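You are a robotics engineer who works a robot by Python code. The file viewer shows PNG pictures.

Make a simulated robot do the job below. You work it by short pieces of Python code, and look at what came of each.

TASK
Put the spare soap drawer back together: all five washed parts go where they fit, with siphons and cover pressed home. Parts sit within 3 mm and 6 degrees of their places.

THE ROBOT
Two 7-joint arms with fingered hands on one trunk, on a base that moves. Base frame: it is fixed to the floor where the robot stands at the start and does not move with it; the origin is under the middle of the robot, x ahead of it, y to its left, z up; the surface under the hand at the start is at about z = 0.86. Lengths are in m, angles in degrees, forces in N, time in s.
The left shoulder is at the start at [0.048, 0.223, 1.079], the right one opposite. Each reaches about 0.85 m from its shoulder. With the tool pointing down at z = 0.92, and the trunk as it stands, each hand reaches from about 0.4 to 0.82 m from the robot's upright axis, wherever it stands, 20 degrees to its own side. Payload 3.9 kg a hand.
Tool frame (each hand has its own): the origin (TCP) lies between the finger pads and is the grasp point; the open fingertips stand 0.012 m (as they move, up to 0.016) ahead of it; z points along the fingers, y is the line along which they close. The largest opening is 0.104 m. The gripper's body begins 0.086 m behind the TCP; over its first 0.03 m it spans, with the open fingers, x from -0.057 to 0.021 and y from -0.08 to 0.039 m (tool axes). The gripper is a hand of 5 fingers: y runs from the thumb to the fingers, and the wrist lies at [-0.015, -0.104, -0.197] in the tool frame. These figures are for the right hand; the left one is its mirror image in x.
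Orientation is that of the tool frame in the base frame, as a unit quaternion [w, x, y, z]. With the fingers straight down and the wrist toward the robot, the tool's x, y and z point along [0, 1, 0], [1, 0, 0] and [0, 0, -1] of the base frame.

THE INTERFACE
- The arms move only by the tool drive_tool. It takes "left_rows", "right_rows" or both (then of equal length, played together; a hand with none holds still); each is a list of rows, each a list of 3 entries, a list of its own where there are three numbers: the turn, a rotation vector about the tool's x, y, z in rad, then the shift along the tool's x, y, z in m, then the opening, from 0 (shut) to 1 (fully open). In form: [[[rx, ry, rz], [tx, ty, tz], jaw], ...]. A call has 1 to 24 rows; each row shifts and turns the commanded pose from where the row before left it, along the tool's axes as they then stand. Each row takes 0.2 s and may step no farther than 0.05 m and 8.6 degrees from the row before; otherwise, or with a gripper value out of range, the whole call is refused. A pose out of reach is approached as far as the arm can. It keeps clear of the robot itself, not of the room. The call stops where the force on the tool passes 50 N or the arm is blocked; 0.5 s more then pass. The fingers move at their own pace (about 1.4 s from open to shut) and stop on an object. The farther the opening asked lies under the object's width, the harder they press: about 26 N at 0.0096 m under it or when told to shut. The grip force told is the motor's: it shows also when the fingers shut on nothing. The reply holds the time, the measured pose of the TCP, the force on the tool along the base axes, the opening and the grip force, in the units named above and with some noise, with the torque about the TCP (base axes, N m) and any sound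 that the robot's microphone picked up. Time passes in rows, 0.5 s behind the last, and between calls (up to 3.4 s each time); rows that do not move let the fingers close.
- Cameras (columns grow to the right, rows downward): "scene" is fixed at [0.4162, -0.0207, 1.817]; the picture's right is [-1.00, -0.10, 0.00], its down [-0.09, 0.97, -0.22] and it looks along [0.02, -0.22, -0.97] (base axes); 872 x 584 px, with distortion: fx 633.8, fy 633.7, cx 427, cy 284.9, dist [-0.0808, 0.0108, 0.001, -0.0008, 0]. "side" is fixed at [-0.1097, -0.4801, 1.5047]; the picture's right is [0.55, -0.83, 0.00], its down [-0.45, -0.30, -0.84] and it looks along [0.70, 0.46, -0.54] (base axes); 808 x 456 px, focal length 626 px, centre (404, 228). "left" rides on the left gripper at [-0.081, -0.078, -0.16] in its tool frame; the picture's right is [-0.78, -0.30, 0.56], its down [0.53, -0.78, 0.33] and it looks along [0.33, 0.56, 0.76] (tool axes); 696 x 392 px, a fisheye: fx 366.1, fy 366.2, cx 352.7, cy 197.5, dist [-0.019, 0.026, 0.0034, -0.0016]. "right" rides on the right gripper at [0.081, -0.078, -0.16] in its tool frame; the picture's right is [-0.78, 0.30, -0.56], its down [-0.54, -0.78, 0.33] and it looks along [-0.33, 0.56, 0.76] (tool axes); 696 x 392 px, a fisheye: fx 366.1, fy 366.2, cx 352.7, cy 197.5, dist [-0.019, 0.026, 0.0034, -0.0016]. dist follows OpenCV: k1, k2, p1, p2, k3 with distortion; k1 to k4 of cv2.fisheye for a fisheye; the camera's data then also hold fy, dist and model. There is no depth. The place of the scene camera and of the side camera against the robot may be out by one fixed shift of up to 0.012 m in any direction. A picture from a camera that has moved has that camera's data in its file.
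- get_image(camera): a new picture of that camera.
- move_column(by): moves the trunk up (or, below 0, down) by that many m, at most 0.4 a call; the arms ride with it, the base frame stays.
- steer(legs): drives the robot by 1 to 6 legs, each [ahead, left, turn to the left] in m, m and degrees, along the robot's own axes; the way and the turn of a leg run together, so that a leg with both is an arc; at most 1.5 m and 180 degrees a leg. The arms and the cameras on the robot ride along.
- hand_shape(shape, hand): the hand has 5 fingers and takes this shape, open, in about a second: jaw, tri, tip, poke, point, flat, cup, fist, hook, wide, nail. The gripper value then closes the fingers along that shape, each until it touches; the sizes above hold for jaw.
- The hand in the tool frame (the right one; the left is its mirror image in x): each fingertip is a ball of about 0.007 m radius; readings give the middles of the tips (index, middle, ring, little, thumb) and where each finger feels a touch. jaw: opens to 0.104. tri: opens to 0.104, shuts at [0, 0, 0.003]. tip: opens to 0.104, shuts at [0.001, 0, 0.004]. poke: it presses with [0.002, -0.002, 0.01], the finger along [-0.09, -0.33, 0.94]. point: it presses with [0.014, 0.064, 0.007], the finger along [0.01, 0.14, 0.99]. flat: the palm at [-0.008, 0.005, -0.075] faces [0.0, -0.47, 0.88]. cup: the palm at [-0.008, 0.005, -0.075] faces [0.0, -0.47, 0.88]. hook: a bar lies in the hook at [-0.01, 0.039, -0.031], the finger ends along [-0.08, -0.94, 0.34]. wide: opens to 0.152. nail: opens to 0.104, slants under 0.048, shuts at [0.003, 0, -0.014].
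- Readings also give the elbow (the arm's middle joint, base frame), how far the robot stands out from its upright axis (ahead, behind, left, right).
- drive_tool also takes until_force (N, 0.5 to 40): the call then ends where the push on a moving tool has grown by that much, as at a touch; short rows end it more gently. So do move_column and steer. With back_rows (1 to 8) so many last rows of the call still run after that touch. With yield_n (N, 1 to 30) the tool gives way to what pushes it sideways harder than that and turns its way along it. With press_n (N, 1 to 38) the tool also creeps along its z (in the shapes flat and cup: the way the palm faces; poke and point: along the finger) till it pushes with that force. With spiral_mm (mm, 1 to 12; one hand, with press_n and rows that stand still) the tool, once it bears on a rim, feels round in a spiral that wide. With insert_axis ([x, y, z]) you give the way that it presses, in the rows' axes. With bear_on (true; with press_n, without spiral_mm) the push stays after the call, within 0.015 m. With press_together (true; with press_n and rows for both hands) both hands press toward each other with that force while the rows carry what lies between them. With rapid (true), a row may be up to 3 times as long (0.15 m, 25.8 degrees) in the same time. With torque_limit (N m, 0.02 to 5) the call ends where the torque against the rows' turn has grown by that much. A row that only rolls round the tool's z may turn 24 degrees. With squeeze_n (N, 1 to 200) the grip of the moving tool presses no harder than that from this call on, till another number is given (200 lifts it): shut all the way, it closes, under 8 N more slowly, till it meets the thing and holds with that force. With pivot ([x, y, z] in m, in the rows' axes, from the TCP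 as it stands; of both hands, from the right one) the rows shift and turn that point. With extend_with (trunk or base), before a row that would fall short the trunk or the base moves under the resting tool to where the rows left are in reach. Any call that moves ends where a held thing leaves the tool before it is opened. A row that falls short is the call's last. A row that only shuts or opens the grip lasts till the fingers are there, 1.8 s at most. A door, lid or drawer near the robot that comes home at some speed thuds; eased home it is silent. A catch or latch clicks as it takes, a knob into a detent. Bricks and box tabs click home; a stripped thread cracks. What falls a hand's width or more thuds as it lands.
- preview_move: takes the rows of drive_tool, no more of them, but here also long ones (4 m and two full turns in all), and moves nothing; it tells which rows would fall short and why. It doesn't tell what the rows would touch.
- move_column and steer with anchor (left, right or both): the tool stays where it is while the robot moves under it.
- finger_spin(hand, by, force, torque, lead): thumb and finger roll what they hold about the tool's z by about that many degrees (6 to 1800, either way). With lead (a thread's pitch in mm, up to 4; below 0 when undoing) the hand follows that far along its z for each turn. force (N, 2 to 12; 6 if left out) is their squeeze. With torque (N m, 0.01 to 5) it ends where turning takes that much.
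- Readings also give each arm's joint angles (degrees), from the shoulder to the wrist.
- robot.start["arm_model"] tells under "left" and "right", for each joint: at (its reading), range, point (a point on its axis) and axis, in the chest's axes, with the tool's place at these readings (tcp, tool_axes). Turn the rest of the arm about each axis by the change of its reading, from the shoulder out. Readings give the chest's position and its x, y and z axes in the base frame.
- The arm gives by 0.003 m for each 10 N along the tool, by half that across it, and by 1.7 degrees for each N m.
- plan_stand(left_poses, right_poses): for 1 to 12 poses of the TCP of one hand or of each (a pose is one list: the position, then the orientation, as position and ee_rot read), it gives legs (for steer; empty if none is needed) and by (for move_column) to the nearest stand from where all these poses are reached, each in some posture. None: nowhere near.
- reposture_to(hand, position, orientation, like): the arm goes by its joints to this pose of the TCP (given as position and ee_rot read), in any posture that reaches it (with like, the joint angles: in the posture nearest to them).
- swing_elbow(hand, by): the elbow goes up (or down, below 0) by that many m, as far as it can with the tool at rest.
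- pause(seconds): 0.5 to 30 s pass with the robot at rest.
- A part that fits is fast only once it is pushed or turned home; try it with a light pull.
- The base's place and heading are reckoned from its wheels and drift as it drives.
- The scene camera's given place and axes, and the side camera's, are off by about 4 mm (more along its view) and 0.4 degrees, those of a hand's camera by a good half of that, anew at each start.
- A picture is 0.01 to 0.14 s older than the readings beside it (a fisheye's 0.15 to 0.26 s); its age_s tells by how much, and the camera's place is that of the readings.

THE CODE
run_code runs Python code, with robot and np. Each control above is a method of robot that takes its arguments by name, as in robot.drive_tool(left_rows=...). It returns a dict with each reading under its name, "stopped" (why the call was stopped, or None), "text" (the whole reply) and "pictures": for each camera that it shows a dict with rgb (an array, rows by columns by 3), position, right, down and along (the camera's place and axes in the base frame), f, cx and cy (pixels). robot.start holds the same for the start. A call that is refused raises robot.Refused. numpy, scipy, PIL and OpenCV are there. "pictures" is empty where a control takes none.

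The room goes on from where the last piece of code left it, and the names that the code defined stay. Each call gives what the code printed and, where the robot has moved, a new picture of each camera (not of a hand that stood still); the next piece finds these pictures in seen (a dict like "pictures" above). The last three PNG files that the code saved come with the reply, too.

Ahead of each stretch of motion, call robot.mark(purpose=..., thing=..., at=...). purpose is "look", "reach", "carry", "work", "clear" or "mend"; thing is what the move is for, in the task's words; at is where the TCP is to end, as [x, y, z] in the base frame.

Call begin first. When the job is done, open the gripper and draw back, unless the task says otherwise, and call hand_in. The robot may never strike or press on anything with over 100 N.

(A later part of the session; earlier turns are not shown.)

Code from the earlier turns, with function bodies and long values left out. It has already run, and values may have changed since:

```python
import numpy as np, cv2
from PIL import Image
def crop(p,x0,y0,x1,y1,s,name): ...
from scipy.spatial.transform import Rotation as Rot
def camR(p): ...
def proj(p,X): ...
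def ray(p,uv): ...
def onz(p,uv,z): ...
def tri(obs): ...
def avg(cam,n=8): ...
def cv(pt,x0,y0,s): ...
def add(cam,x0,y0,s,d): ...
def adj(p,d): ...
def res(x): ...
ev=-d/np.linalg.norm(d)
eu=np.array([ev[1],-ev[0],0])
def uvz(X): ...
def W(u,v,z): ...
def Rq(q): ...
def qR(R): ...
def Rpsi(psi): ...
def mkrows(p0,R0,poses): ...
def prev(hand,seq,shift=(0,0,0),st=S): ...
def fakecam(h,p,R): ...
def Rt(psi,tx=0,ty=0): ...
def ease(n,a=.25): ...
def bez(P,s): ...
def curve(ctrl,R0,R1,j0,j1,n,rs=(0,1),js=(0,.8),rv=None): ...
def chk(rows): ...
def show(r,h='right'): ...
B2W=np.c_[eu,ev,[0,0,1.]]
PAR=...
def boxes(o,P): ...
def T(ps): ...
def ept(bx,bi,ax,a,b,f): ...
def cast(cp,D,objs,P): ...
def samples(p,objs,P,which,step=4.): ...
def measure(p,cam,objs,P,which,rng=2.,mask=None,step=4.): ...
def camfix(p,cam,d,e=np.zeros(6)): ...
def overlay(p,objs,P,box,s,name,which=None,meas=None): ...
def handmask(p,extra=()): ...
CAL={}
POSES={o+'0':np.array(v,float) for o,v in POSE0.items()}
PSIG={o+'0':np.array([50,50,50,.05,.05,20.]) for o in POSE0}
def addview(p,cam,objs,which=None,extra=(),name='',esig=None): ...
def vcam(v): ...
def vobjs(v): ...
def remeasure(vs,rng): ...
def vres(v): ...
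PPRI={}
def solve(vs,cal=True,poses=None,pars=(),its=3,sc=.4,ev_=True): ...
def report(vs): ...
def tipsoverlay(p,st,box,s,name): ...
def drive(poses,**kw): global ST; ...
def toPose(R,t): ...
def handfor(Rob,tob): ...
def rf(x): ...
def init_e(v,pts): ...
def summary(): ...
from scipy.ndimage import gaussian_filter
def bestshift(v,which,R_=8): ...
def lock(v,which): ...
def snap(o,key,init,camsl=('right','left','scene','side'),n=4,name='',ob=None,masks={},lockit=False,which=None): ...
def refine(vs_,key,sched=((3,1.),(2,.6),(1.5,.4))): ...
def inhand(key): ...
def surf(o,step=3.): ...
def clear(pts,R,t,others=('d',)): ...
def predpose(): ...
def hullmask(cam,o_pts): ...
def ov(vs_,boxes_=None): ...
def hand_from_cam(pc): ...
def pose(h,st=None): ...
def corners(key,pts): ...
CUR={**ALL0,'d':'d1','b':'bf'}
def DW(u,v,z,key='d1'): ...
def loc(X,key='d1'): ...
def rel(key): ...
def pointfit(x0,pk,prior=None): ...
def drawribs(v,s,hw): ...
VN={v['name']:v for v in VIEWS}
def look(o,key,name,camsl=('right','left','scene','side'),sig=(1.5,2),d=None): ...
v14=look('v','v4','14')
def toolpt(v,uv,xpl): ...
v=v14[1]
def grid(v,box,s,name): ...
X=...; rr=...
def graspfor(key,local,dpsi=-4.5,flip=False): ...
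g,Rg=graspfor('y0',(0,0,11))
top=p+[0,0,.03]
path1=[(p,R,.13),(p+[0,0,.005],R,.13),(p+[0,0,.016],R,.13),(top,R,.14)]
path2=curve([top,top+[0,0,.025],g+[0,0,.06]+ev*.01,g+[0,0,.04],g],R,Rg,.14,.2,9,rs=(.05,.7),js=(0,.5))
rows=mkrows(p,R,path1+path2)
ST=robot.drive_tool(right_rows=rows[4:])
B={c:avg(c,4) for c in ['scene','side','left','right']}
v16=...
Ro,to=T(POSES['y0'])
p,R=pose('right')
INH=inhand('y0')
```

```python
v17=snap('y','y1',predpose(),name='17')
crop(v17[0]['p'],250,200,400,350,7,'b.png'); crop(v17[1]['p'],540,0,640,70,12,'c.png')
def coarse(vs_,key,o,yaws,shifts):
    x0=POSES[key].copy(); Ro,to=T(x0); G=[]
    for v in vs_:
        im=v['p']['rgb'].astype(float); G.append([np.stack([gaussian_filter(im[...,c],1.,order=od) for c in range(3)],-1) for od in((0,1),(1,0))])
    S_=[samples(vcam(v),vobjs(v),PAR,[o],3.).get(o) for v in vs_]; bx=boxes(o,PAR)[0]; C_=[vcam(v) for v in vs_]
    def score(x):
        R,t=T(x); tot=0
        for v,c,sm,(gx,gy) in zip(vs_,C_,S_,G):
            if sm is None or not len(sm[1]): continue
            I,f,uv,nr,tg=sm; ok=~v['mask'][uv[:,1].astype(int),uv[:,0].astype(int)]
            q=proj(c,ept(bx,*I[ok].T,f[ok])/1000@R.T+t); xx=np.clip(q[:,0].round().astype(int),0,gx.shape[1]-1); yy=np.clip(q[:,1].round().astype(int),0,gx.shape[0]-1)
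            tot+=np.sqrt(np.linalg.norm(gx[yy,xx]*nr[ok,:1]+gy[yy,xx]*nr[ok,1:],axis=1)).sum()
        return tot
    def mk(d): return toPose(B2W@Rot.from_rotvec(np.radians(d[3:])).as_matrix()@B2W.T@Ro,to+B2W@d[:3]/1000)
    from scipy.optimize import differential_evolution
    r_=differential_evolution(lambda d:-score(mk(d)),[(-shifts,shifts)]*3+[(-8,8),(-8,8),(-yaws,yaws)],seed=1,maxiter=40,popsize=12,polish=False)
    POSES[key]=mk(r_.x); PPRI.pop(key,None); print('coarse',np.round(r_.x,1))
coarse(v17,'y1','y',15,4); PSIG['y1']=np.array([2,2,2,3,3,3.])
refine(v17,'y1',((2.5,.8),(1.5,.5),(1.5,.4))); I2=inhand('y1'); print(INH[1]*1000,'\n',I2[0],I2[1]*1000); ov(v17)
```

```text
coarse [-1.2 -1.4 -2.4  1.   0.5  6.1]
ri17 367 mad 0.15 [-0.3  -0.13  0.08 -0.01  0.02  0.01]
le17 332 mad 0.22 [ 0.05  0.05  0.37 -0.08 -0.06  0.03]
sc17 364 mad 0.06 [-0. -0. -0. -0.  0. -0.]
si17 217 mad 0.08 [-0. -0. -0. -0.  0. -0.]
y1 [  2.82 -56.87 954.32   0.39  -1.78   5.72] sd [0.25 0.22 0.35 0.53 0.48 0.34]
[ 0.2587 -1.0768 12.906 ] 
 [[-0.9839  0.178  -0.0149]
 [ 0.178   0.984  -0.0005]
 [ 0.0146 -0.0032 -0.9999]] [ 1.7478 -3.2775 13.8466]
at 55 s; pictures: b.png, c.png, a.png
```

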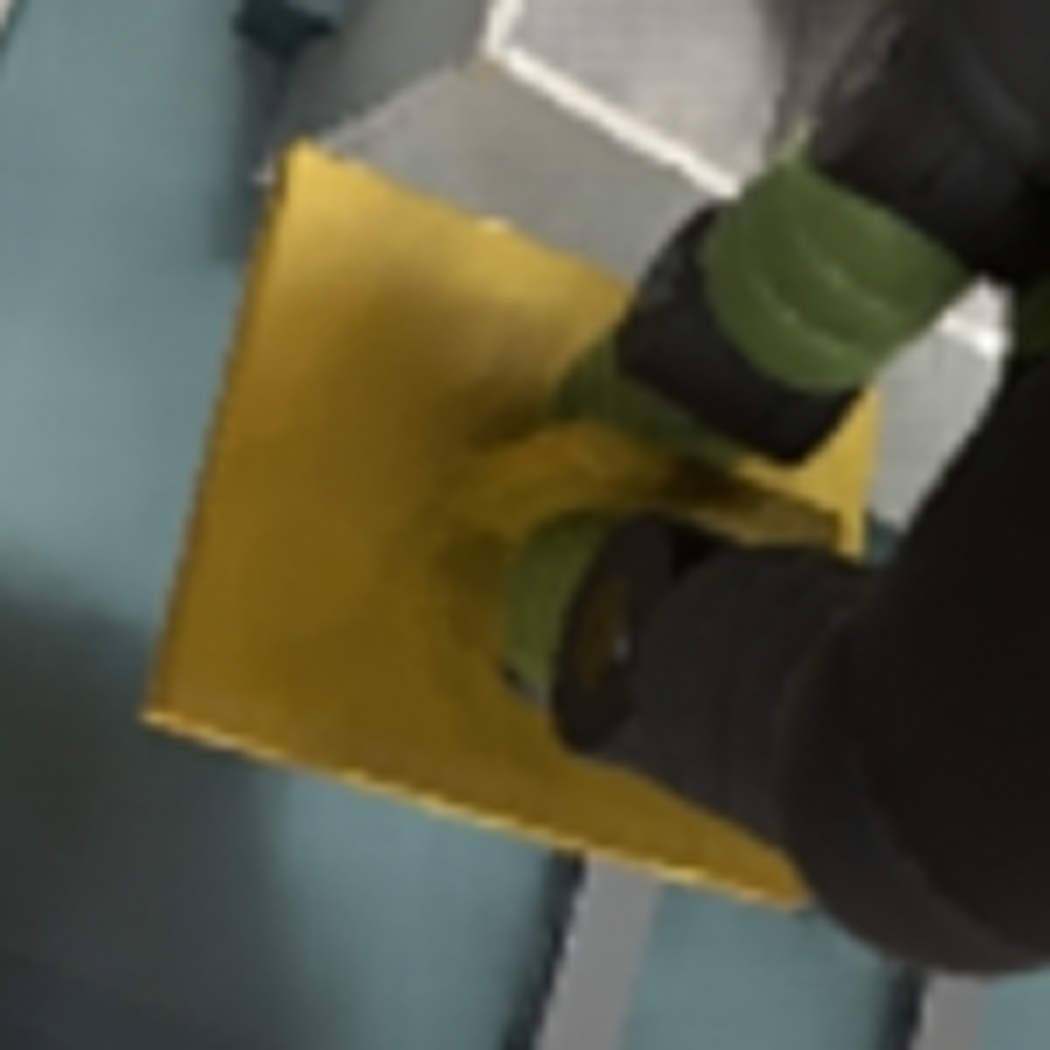

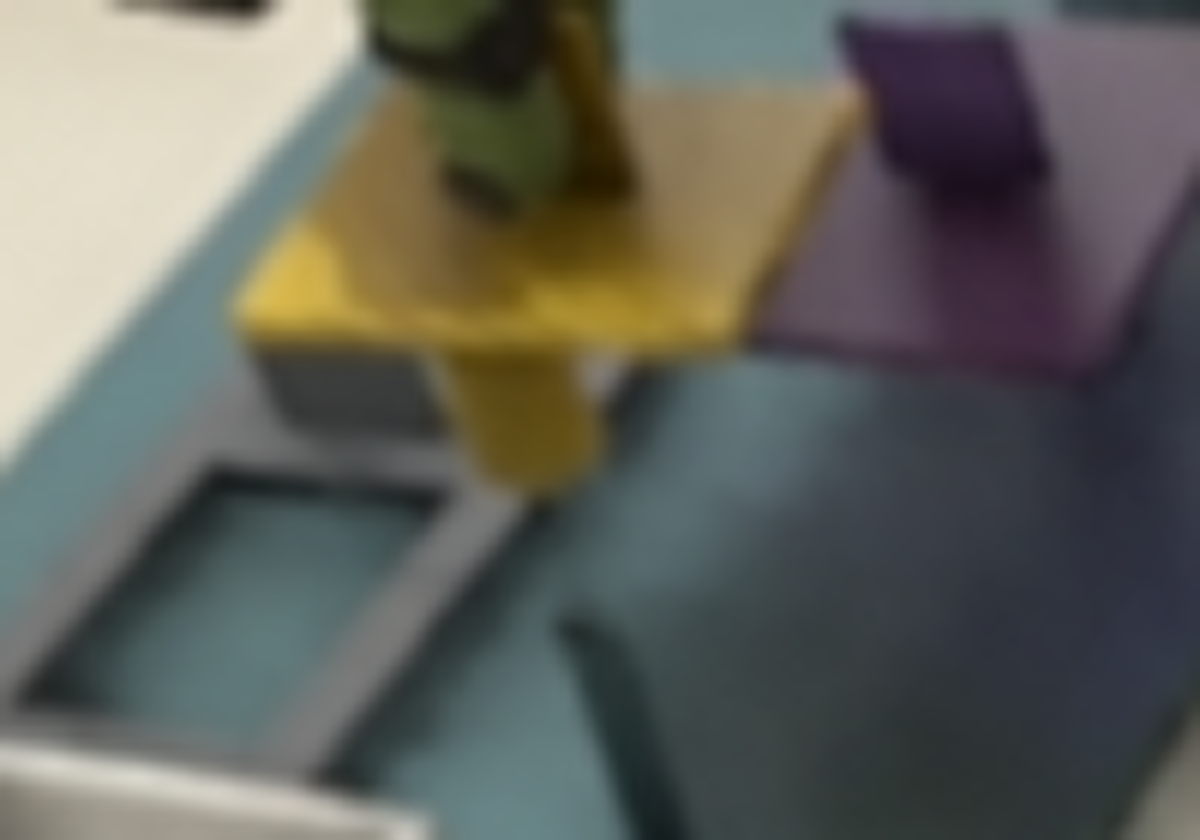

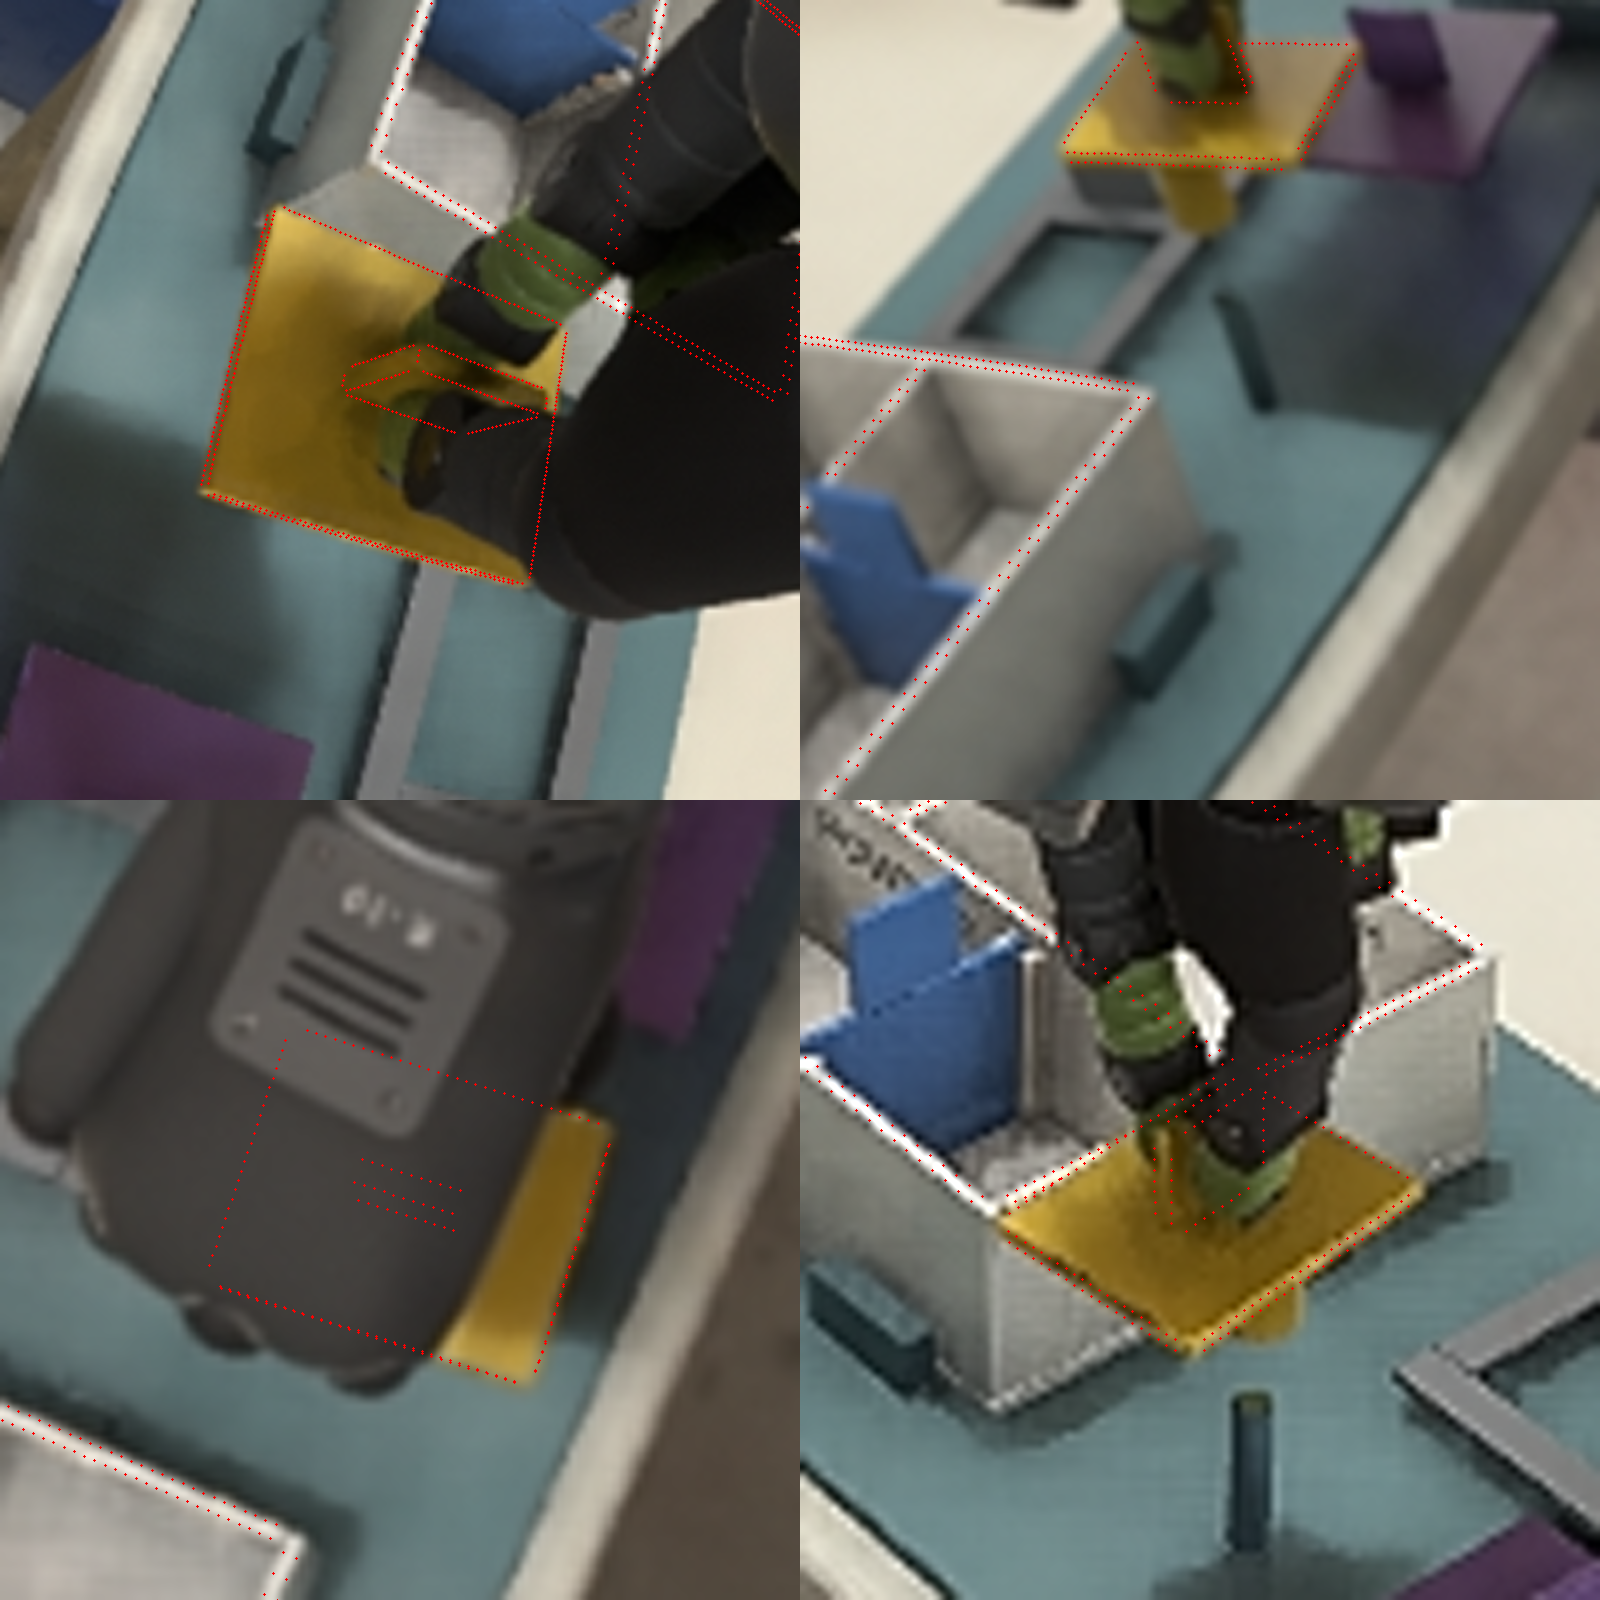

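```python
INH=I2; p,R=pose('right'); Rd=T(POSES['d1'])[0]
YB=((PAR['d_m']+PAR['d_w'])/2,(PAR['d_py']+PAR['d_l'])/2); PB=(YB[0],(PAR['d_pw']+PAR['d_py'])/2); print(YB,PB)
g,Rg=handfor(Rd,DW(*YB,32)); print(uvz(g))
path=curve([p,p+[0,0,.04]+eu*.01,p+[0,0,.04]+eu*.08+ev*.08,g+[0,0,.035]-ev*.04,g+[0,0,.03],g],R,Rg,0,0,15,rs=(0.05,.8))
SY=surf('y'); print([clear(SY,Q@INH[0],q+Q@INH[1],('d','v','b')) for q,Q,_ in path],chk(mkrows(p,R,path)))
pv=robot.preview_move(right_rows=mkrows(p,R,path+[(g-[0,0,.042],Rg,0)]))['text']; print(pv)
if pv.startswith('every'):
    robot.mark(purpose='carry',thing='yellow siphon',at=(g-[0,0,.04]).tolist()); drive(path)
    v18=look('y','y2','18',sig=(2,3)); I2=inhand('y2'); print(I2[0],I2[1]*1000); ov(v18)
```

```text
(np.float64(94.39389665125417), np.float64(211.03721996987764)) (np.float64(94.39389665125417), np.float64(148.23841456532637))
[[ 97.8 215.  963.6]]
[47.0, 42.7, 34.0, 28.3, 30.5, 31.5, 28.6, 33.9, 29.6, 30.2, 29.5, 19.2, 13.4, 11.3, 5.0] (np.float64(0.025601330996176244), np.float64(0.6640173534130624))
every row is in reach
right fingertips at the last pose, as now bent (base frame): [[0.642, 0.104, 0.92], [0.649, 0.092, 0.982], [0.662, 0.083, 0.989], [0.672, 0.077, 0.995], [0.638, 0.089, 0.921]]
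t 58.4 stopped None
right uvz [ 96.7 212.6 965.8] psi 61.98 z axis [ 0.015  -0.0058 -0.9999] F [0.1, 0.0, -0.8] T [-0.01, -0.04, 0.01] w 0.0 grip 6.0
 tips [[0.0019, 0.0034, 0.0043], [-0.0087, -0.0019, -0.0592], [-0.0249, -0.0038, -0.0664], [-0.0369, -0.0054, -0.0715], [0.0011, -0.0098, 0.0033]] 
 joints [101.2, -2.0, -77.0, 41.7, 94.1, -65.7, -20.2] chest [0.009, 0.002, 1.0857] base [-0.0008, 0.0001, -0.1]
 > right_touch: [[0.0013, -0.0014, 0.0048], -, -, -, [0.0016, -0.0039, 0.0026]]
 > right joints allow a turn about the tool's z of: [90.0, -10.0]
ri18 256 mad 0.22 [ 0.58  0.43  0.31  0.03 -0.06  0.02]
le18 270 mad 0.28 [ 0.04  0.19  0.03 -0.02  0.    0.05]
sc18 153 mad 0.07 [-0. -0. -0. -0.  0. -0.]
si18 150 mad 0.13 [ 0. -0.  0. -0. -0. -0.]
y2 [ 95.84 210.5  953.02  -3.6   -0.45  -6.63] sd [0.22 0.17 0.38 0.54 0.47 0.34]
y2 in drawer frame [ 94.52 209.46  35.27] 
 [[ 0.9935  0.1135 -0.0046]
 [-0.113   0.9916  0.0629]
 [ 0.0117 -0.062   0.998 ]]
[[-0.9976  0.0686 -0.0015]
 [ 0.0684  0.9958  0.0611]
 [ 0.0057  0.0608 -0.9981]] [ 0.9623 -2.6332 12.8175]
at 58 s; pictures: scene, right, side, a.png
```

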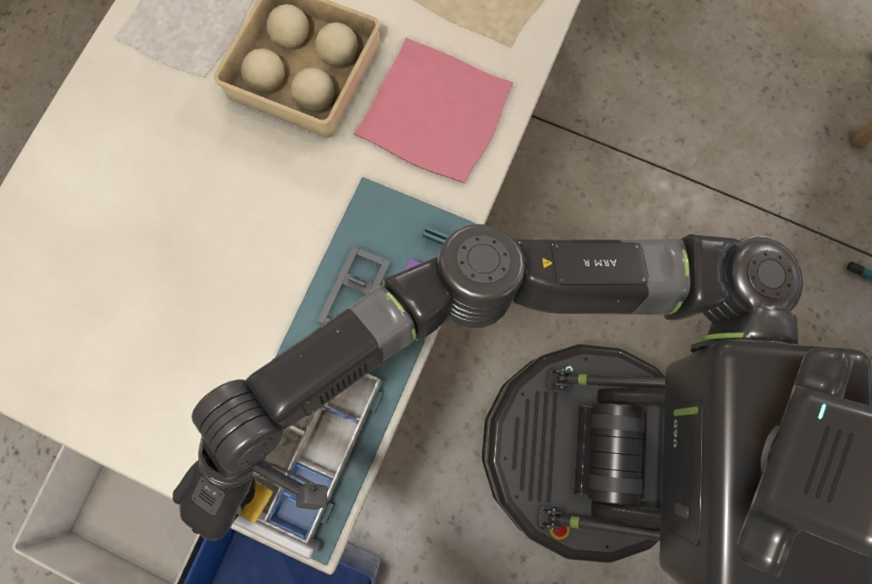

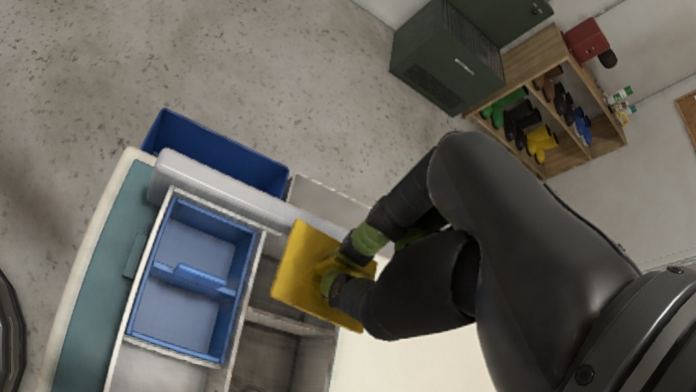

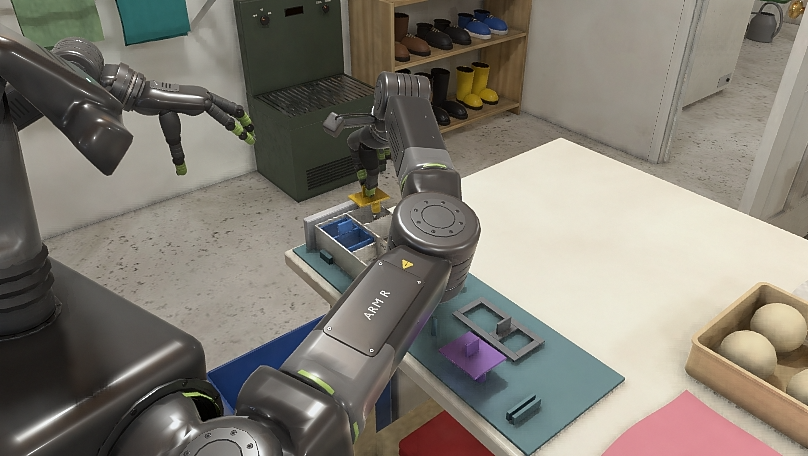

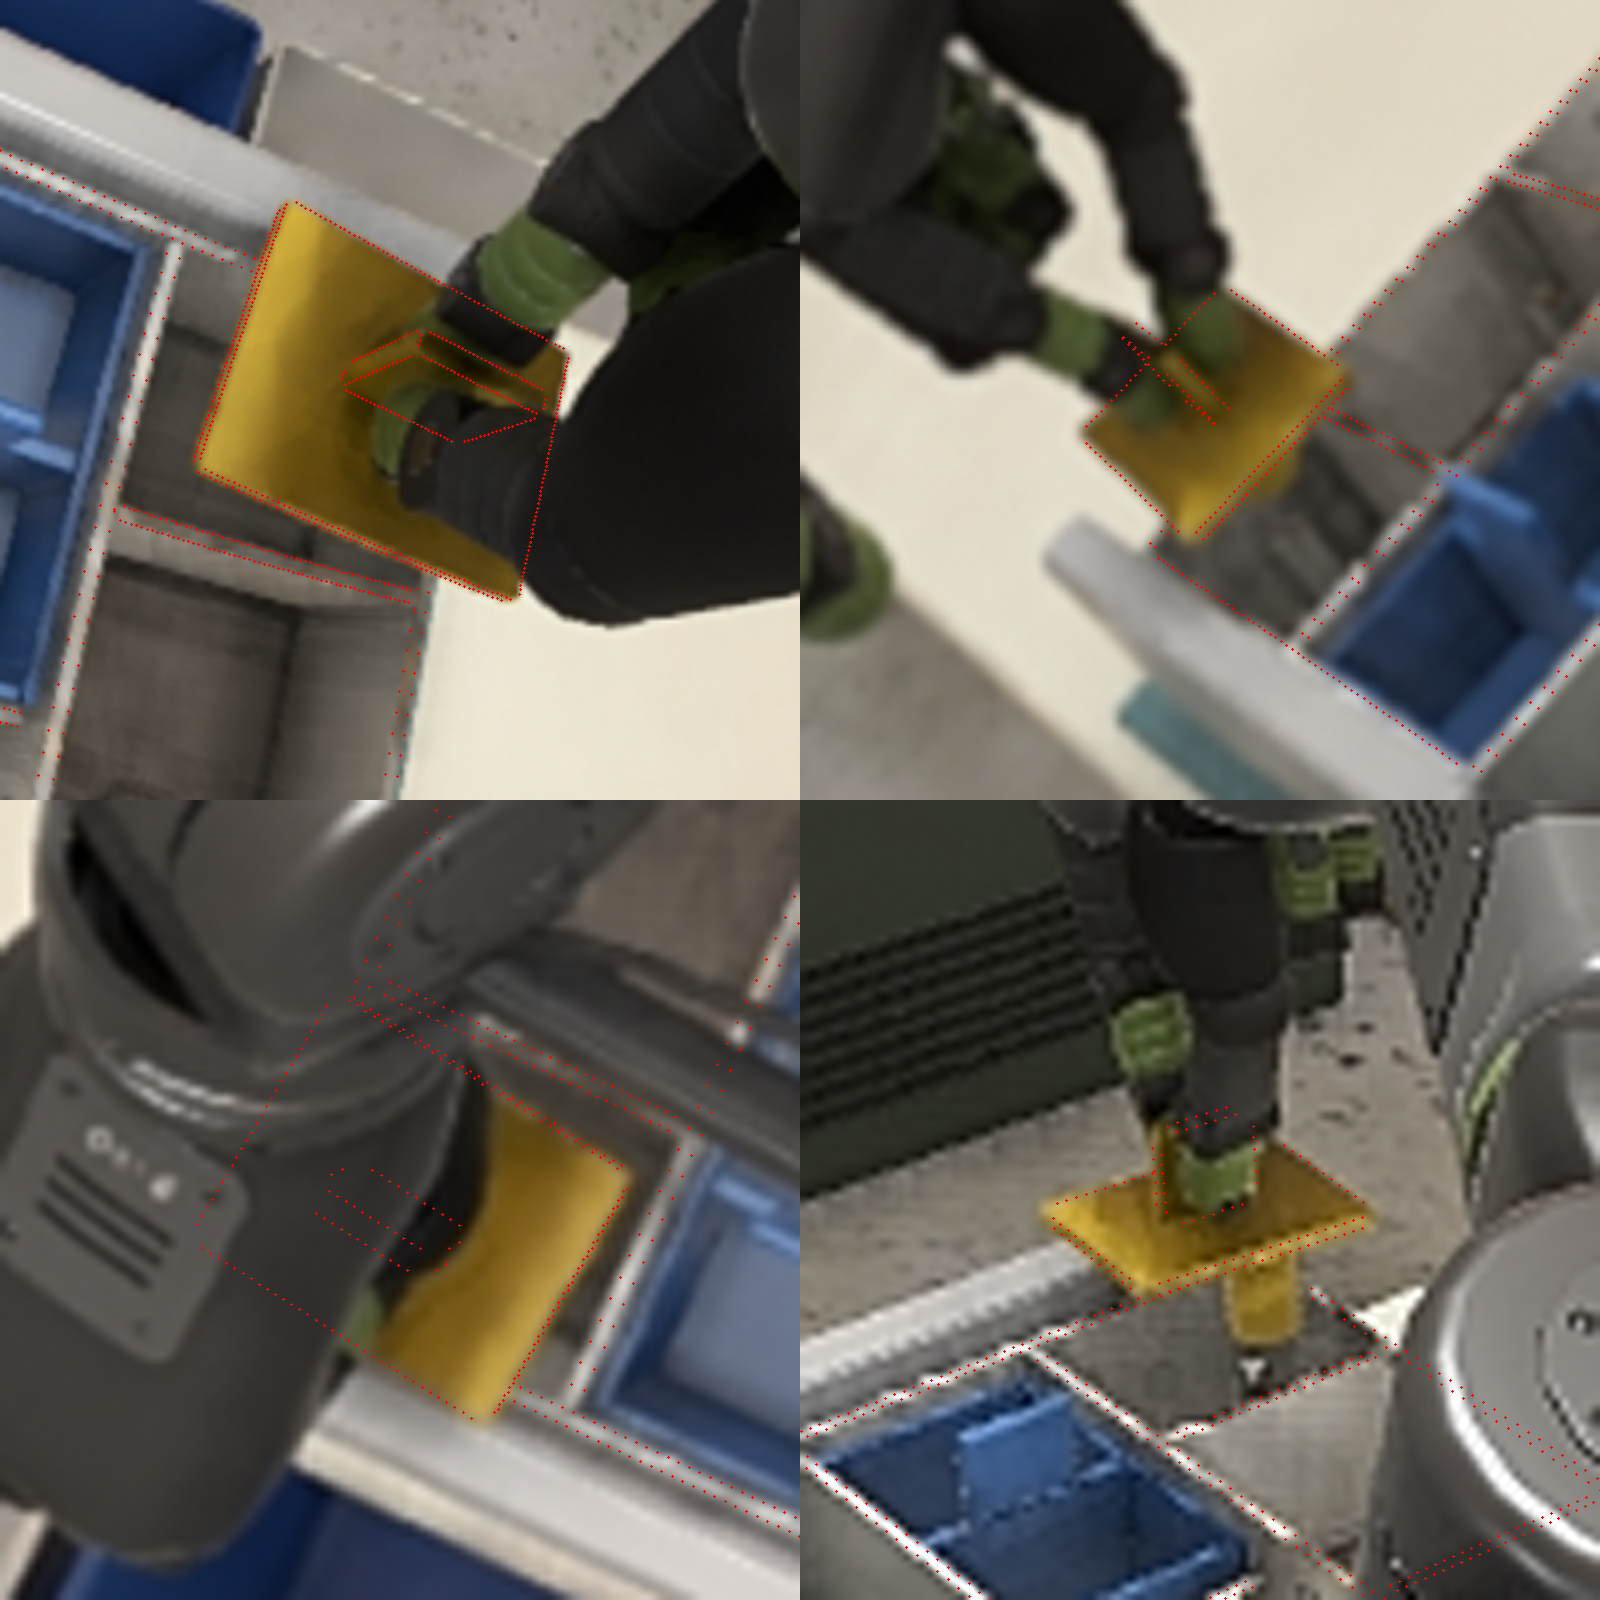

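```python
INH=I2; p,R=pose('right')
g,Rg=handfor(Rd,DW(*YB,28.5)); print(uvz(p),uvz(g))
drive(curve([p,g],R,Rg,0,0,3))
v19=look('y','y3','19',sig=(2,3)); I2=inhand('y3'); print(I2[0],I2[1]*1000); corners('y3',[(12.2,.6,-36)]); ov(v19)
```

```text
[[ 97.  213.  965.8]] [[ 96.8 213.9 959.2]]
t 59.5 stopped None
right uvz [ 96.  215.1 957.8] psi 68.44 z axis [ 0.0234  0.0586 -0.998 ] F [0.4, -0.5, -0.2] T [-0.02, 0.01, -0.01] w 0.0 grip 6.1
 tips [[0.0019, 0.0034, 0.0043], [-0.0087, -0.0019, -0.0592], [-0.0249, -0.0038, -0.0664], [-0.0369, -0.0054, -0.0715], [0.0011, -0.0098, 0.0033]] 
 joints [99.8, -1.1, -76.5, 40.5, 100.5, -64.3, -30.1] chest [0.0101, 0.0022, 1.0853] base [-0.0008, 0.0001, -0.1]
 > right_touch: [[0.0009, -0.0001, 0.004], -, -, -, [0.0013, -0.0036, 0.0031]]
 > right joints allow a turn about the tool's z of: [100.0, -10.0]
ri19 266 mad 0.18 [-0.03 -0.52 -0.29 -0.05  0.01 -0.02]
le19 257 mad 0.30 [ 0.27 -0.02  0.18 -0.03 -0.02  0.03]
sc19 154 mad 0.07 [-0. -0. -0. -0.  0. -0.]
si19 162 mad 0.14 [ 0. -0.  0. -0. -0. -0.]
y3 [ 95.33 212.5  945.22  -1.22   0.12  -0.61] sd [0.2  0.21 0.37 0.47 0.5  0.34]
y3 in drawer frame [ 94.02 211.46  27.47] 
 [[ 1.      0.0084  0.0019]
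 [-0.0085  0.9997  0.021 ]
 [-0.0017 -0.021   0.9998]]
[[-0.9982  0.0604 -0.0007]
 [ 0.0602  0.9948  0.0821]
 [ 0.0056  0.0819 -0.9966]] [ 0.9093 -4.053  13.5933]
[[106.2 211.2  -8.6]]
at 59 s; pictures: scene, right, side, a.png
```

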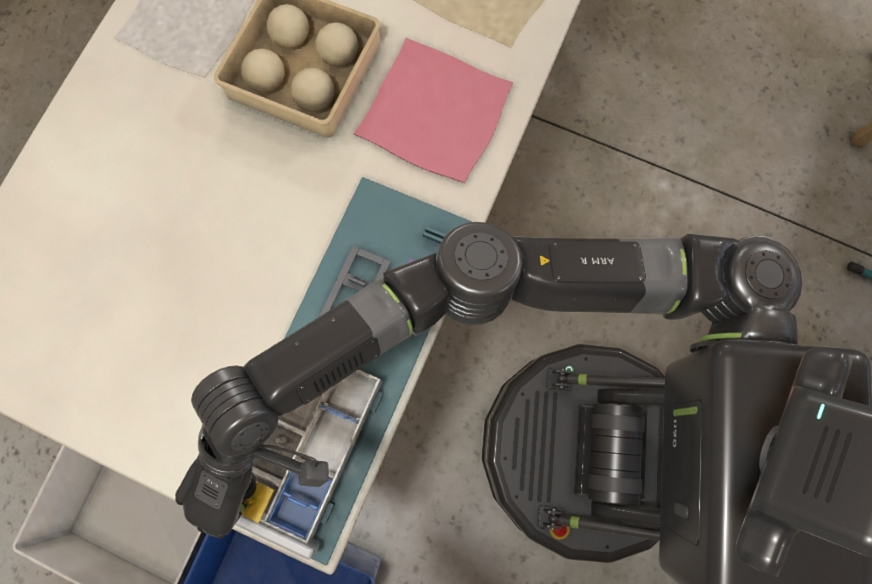

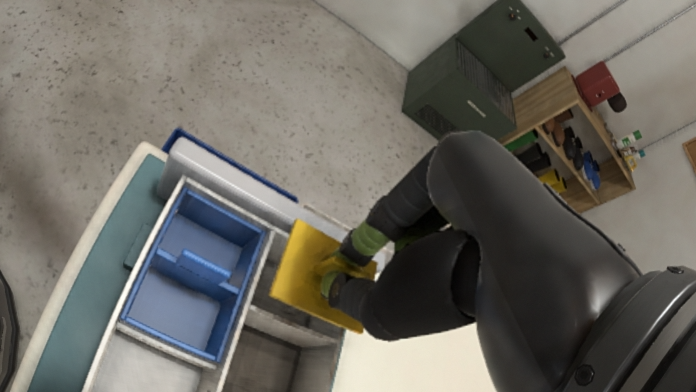

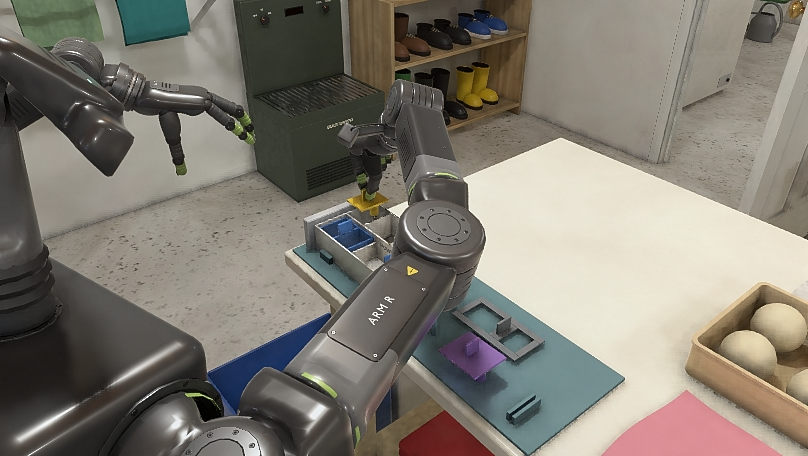

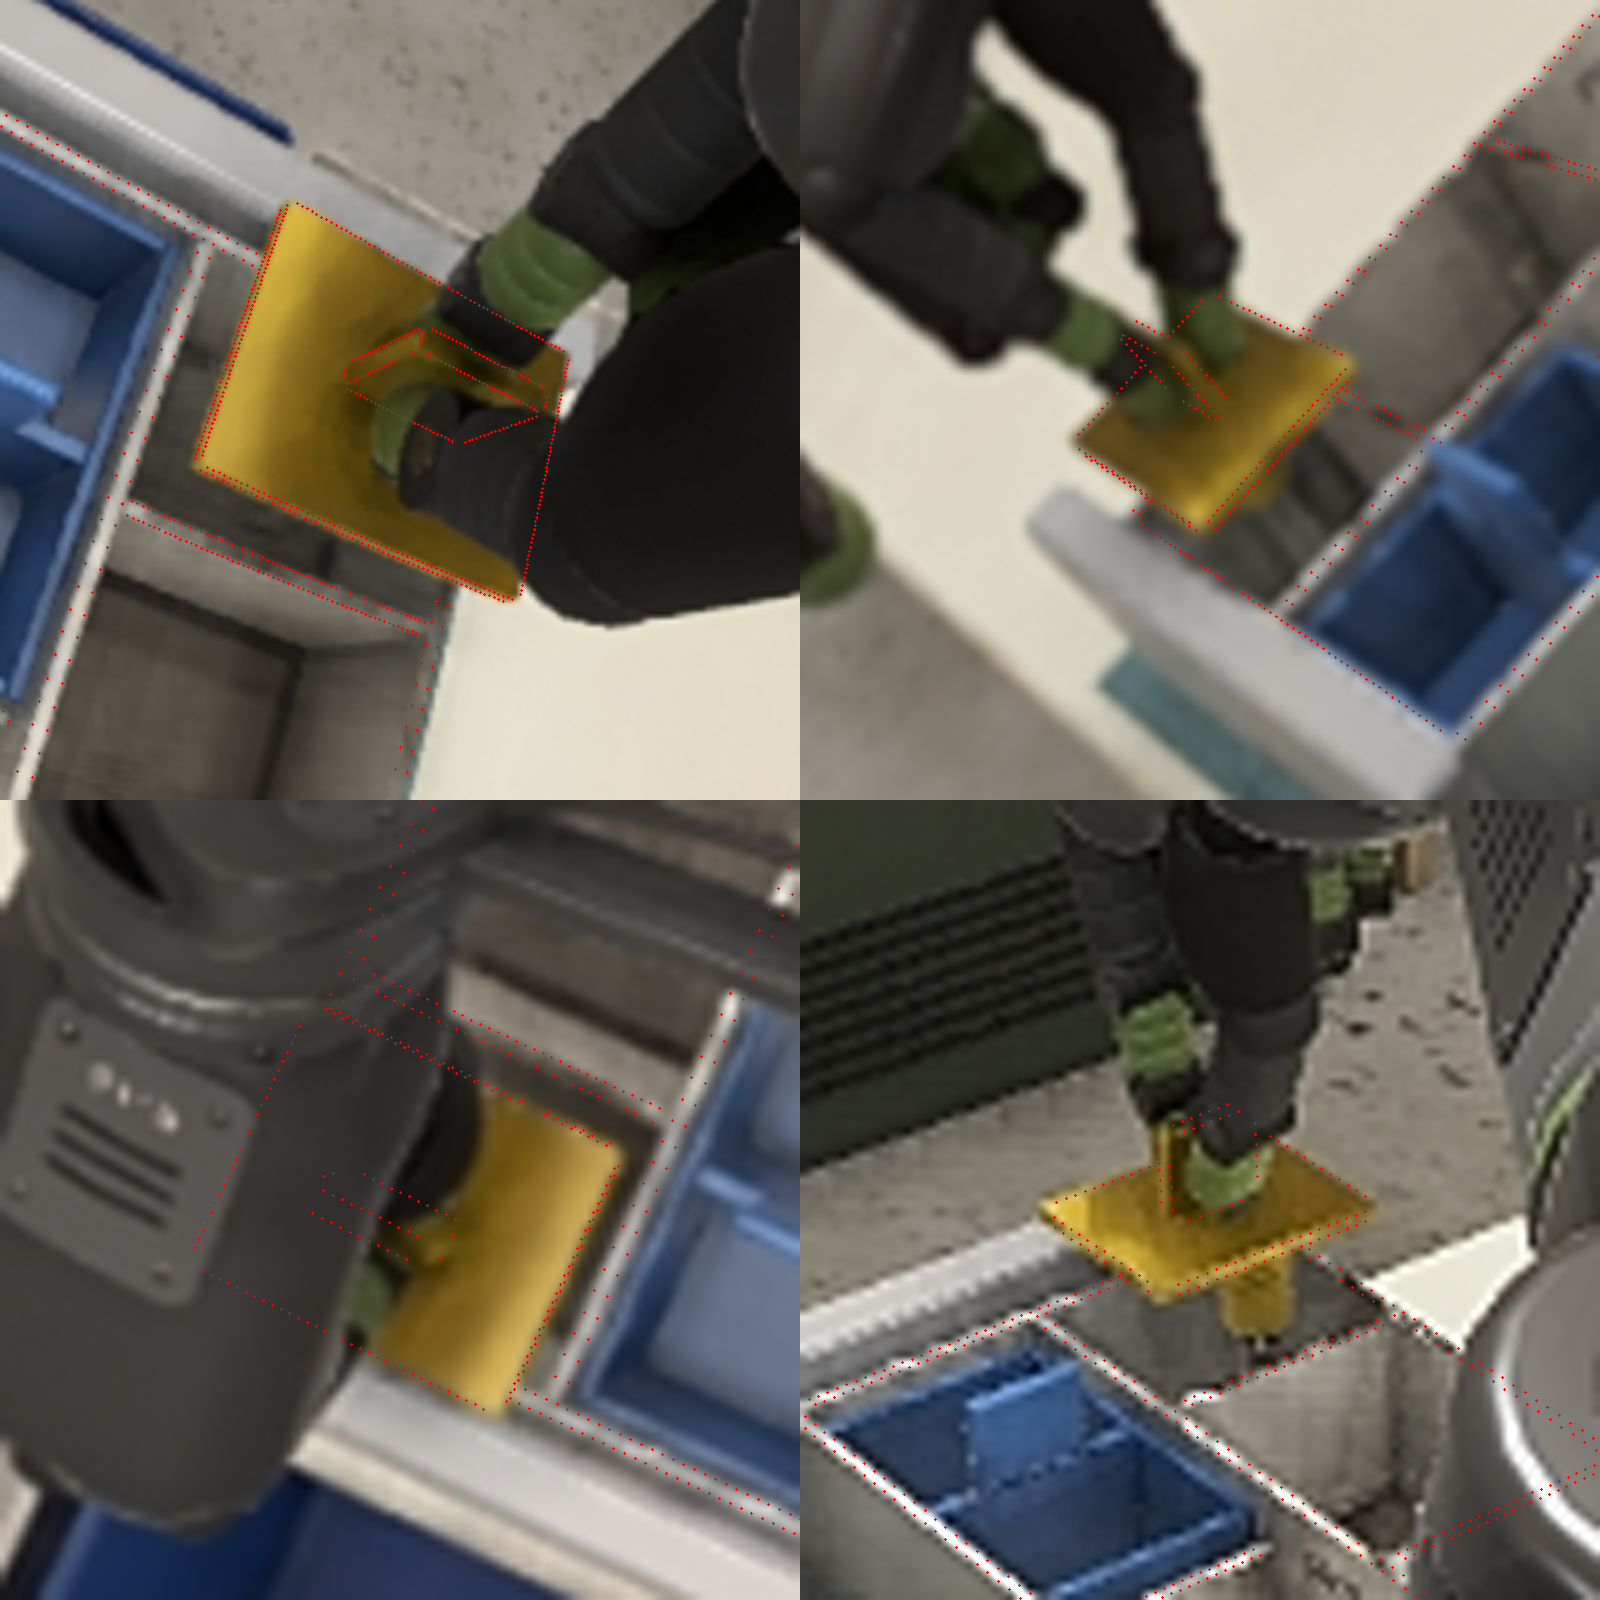

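```python
INH=I2; p,R=pose('right')
g1,Rg=handfor(Rd,DW(*YB,27)); g2,_=handfor(Rd,DW(*YB,5.5))
drive([(g1,Rg,0)]+[(g1+(g2-g1)*f,Rg,0) for f in [.1,.25,.45,.65,.85,1]],until_force=3)
v20=look('y','y4','20',sig=(2,3)); I2=inhand('y4'); print(I2[0],I2[1]*1000)
def plate(key,o): a,b=PAR[o+'_w']/2,PAR[o+'_l']/2; corners(key,[(-a,-b,-2.5),(a,-b,-2.5),(-a,b,-2.5),(a,b,-2.5)])
plate('y4','y'); print(PAR['d_m']+1.25,PAR['d_w']-1.25,PAR['d_py']+1.25,PAR['d_l']-1.25); ov(v20)
```

```text
t 61.3 stopped None
right uvz [ 96.3 212.2 937.1] psi 69.00 z axis [ 0.0283  0.0761 -0.9967] F [-0.5, 0.8, -0.9] T [0.0, 0.03, 0.03] w 0.0 grip 5.7
 tips [[0.0019, 0.0034, 0.0043], [-0.0087, -0.0019, -0.0592], [-0.0249, -0.0038, -0.0664], [-0.0369, -0.0054, -0.0715], [0.0011, -0.0098, 0.0033]] 
 joints [97.0, 0.3, -76.1, 42.7, 99.6, -62.1, -30.9] chest [0.0101, 0.0021, 1.0853] base [-0.0008, 0.0001, -0.1]
 > right_touch: [[0.0012, 0.0, 0.0043], -, -, -, [0.001, -0.0038, 0.0033]]
 > right joints allow a turn about the tool's z of: [110.0, -10.0]
ri20 350 mad 0.29 [ 0.39 -0.51  1.4  -0.   -0.05 -0.06]
le20 279 mad 0.25 [ 0.18 -0.09  0.15 -0.05 -0.01  0.02]
sc20 142 mad 0.07 [-0. -0. -0. -0.  0. -0.]
si20 158 mad 0.11 [ 0.  0.  0.  0. -0. -0.]
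y4 [ 96.09 212.07 924.61   0.32   0.33  -0.37] sd [0.23 0.23 0.46 0.76 0.57 0.33]
y4 in drawer frame [ 94.78 211.04   6.86] 
 [[ 1.      0.0042  0.0055]
 [-0.0042  1.     -0.0058]
 [-0.0055  0.0058  1.    ]]
[[-0.9986  0.0535 -0.0043]
 [ 0.053   0.9958  0.075 ]
 [ 0.0083  0.0747 -0.9972]] [ 0.3163 -3.6619 12.2684]
[[ 65.7 188.1   4.4]
 [123.7 187.8   4.1]
 [ 65.9 234.3   4.7]
 [123.9 234.    4.3]]
64.18644216990052 124.60135113260782 186.89988007658826 235.174559863167
at 61 s; pictures: scene, right, side, a.png
```

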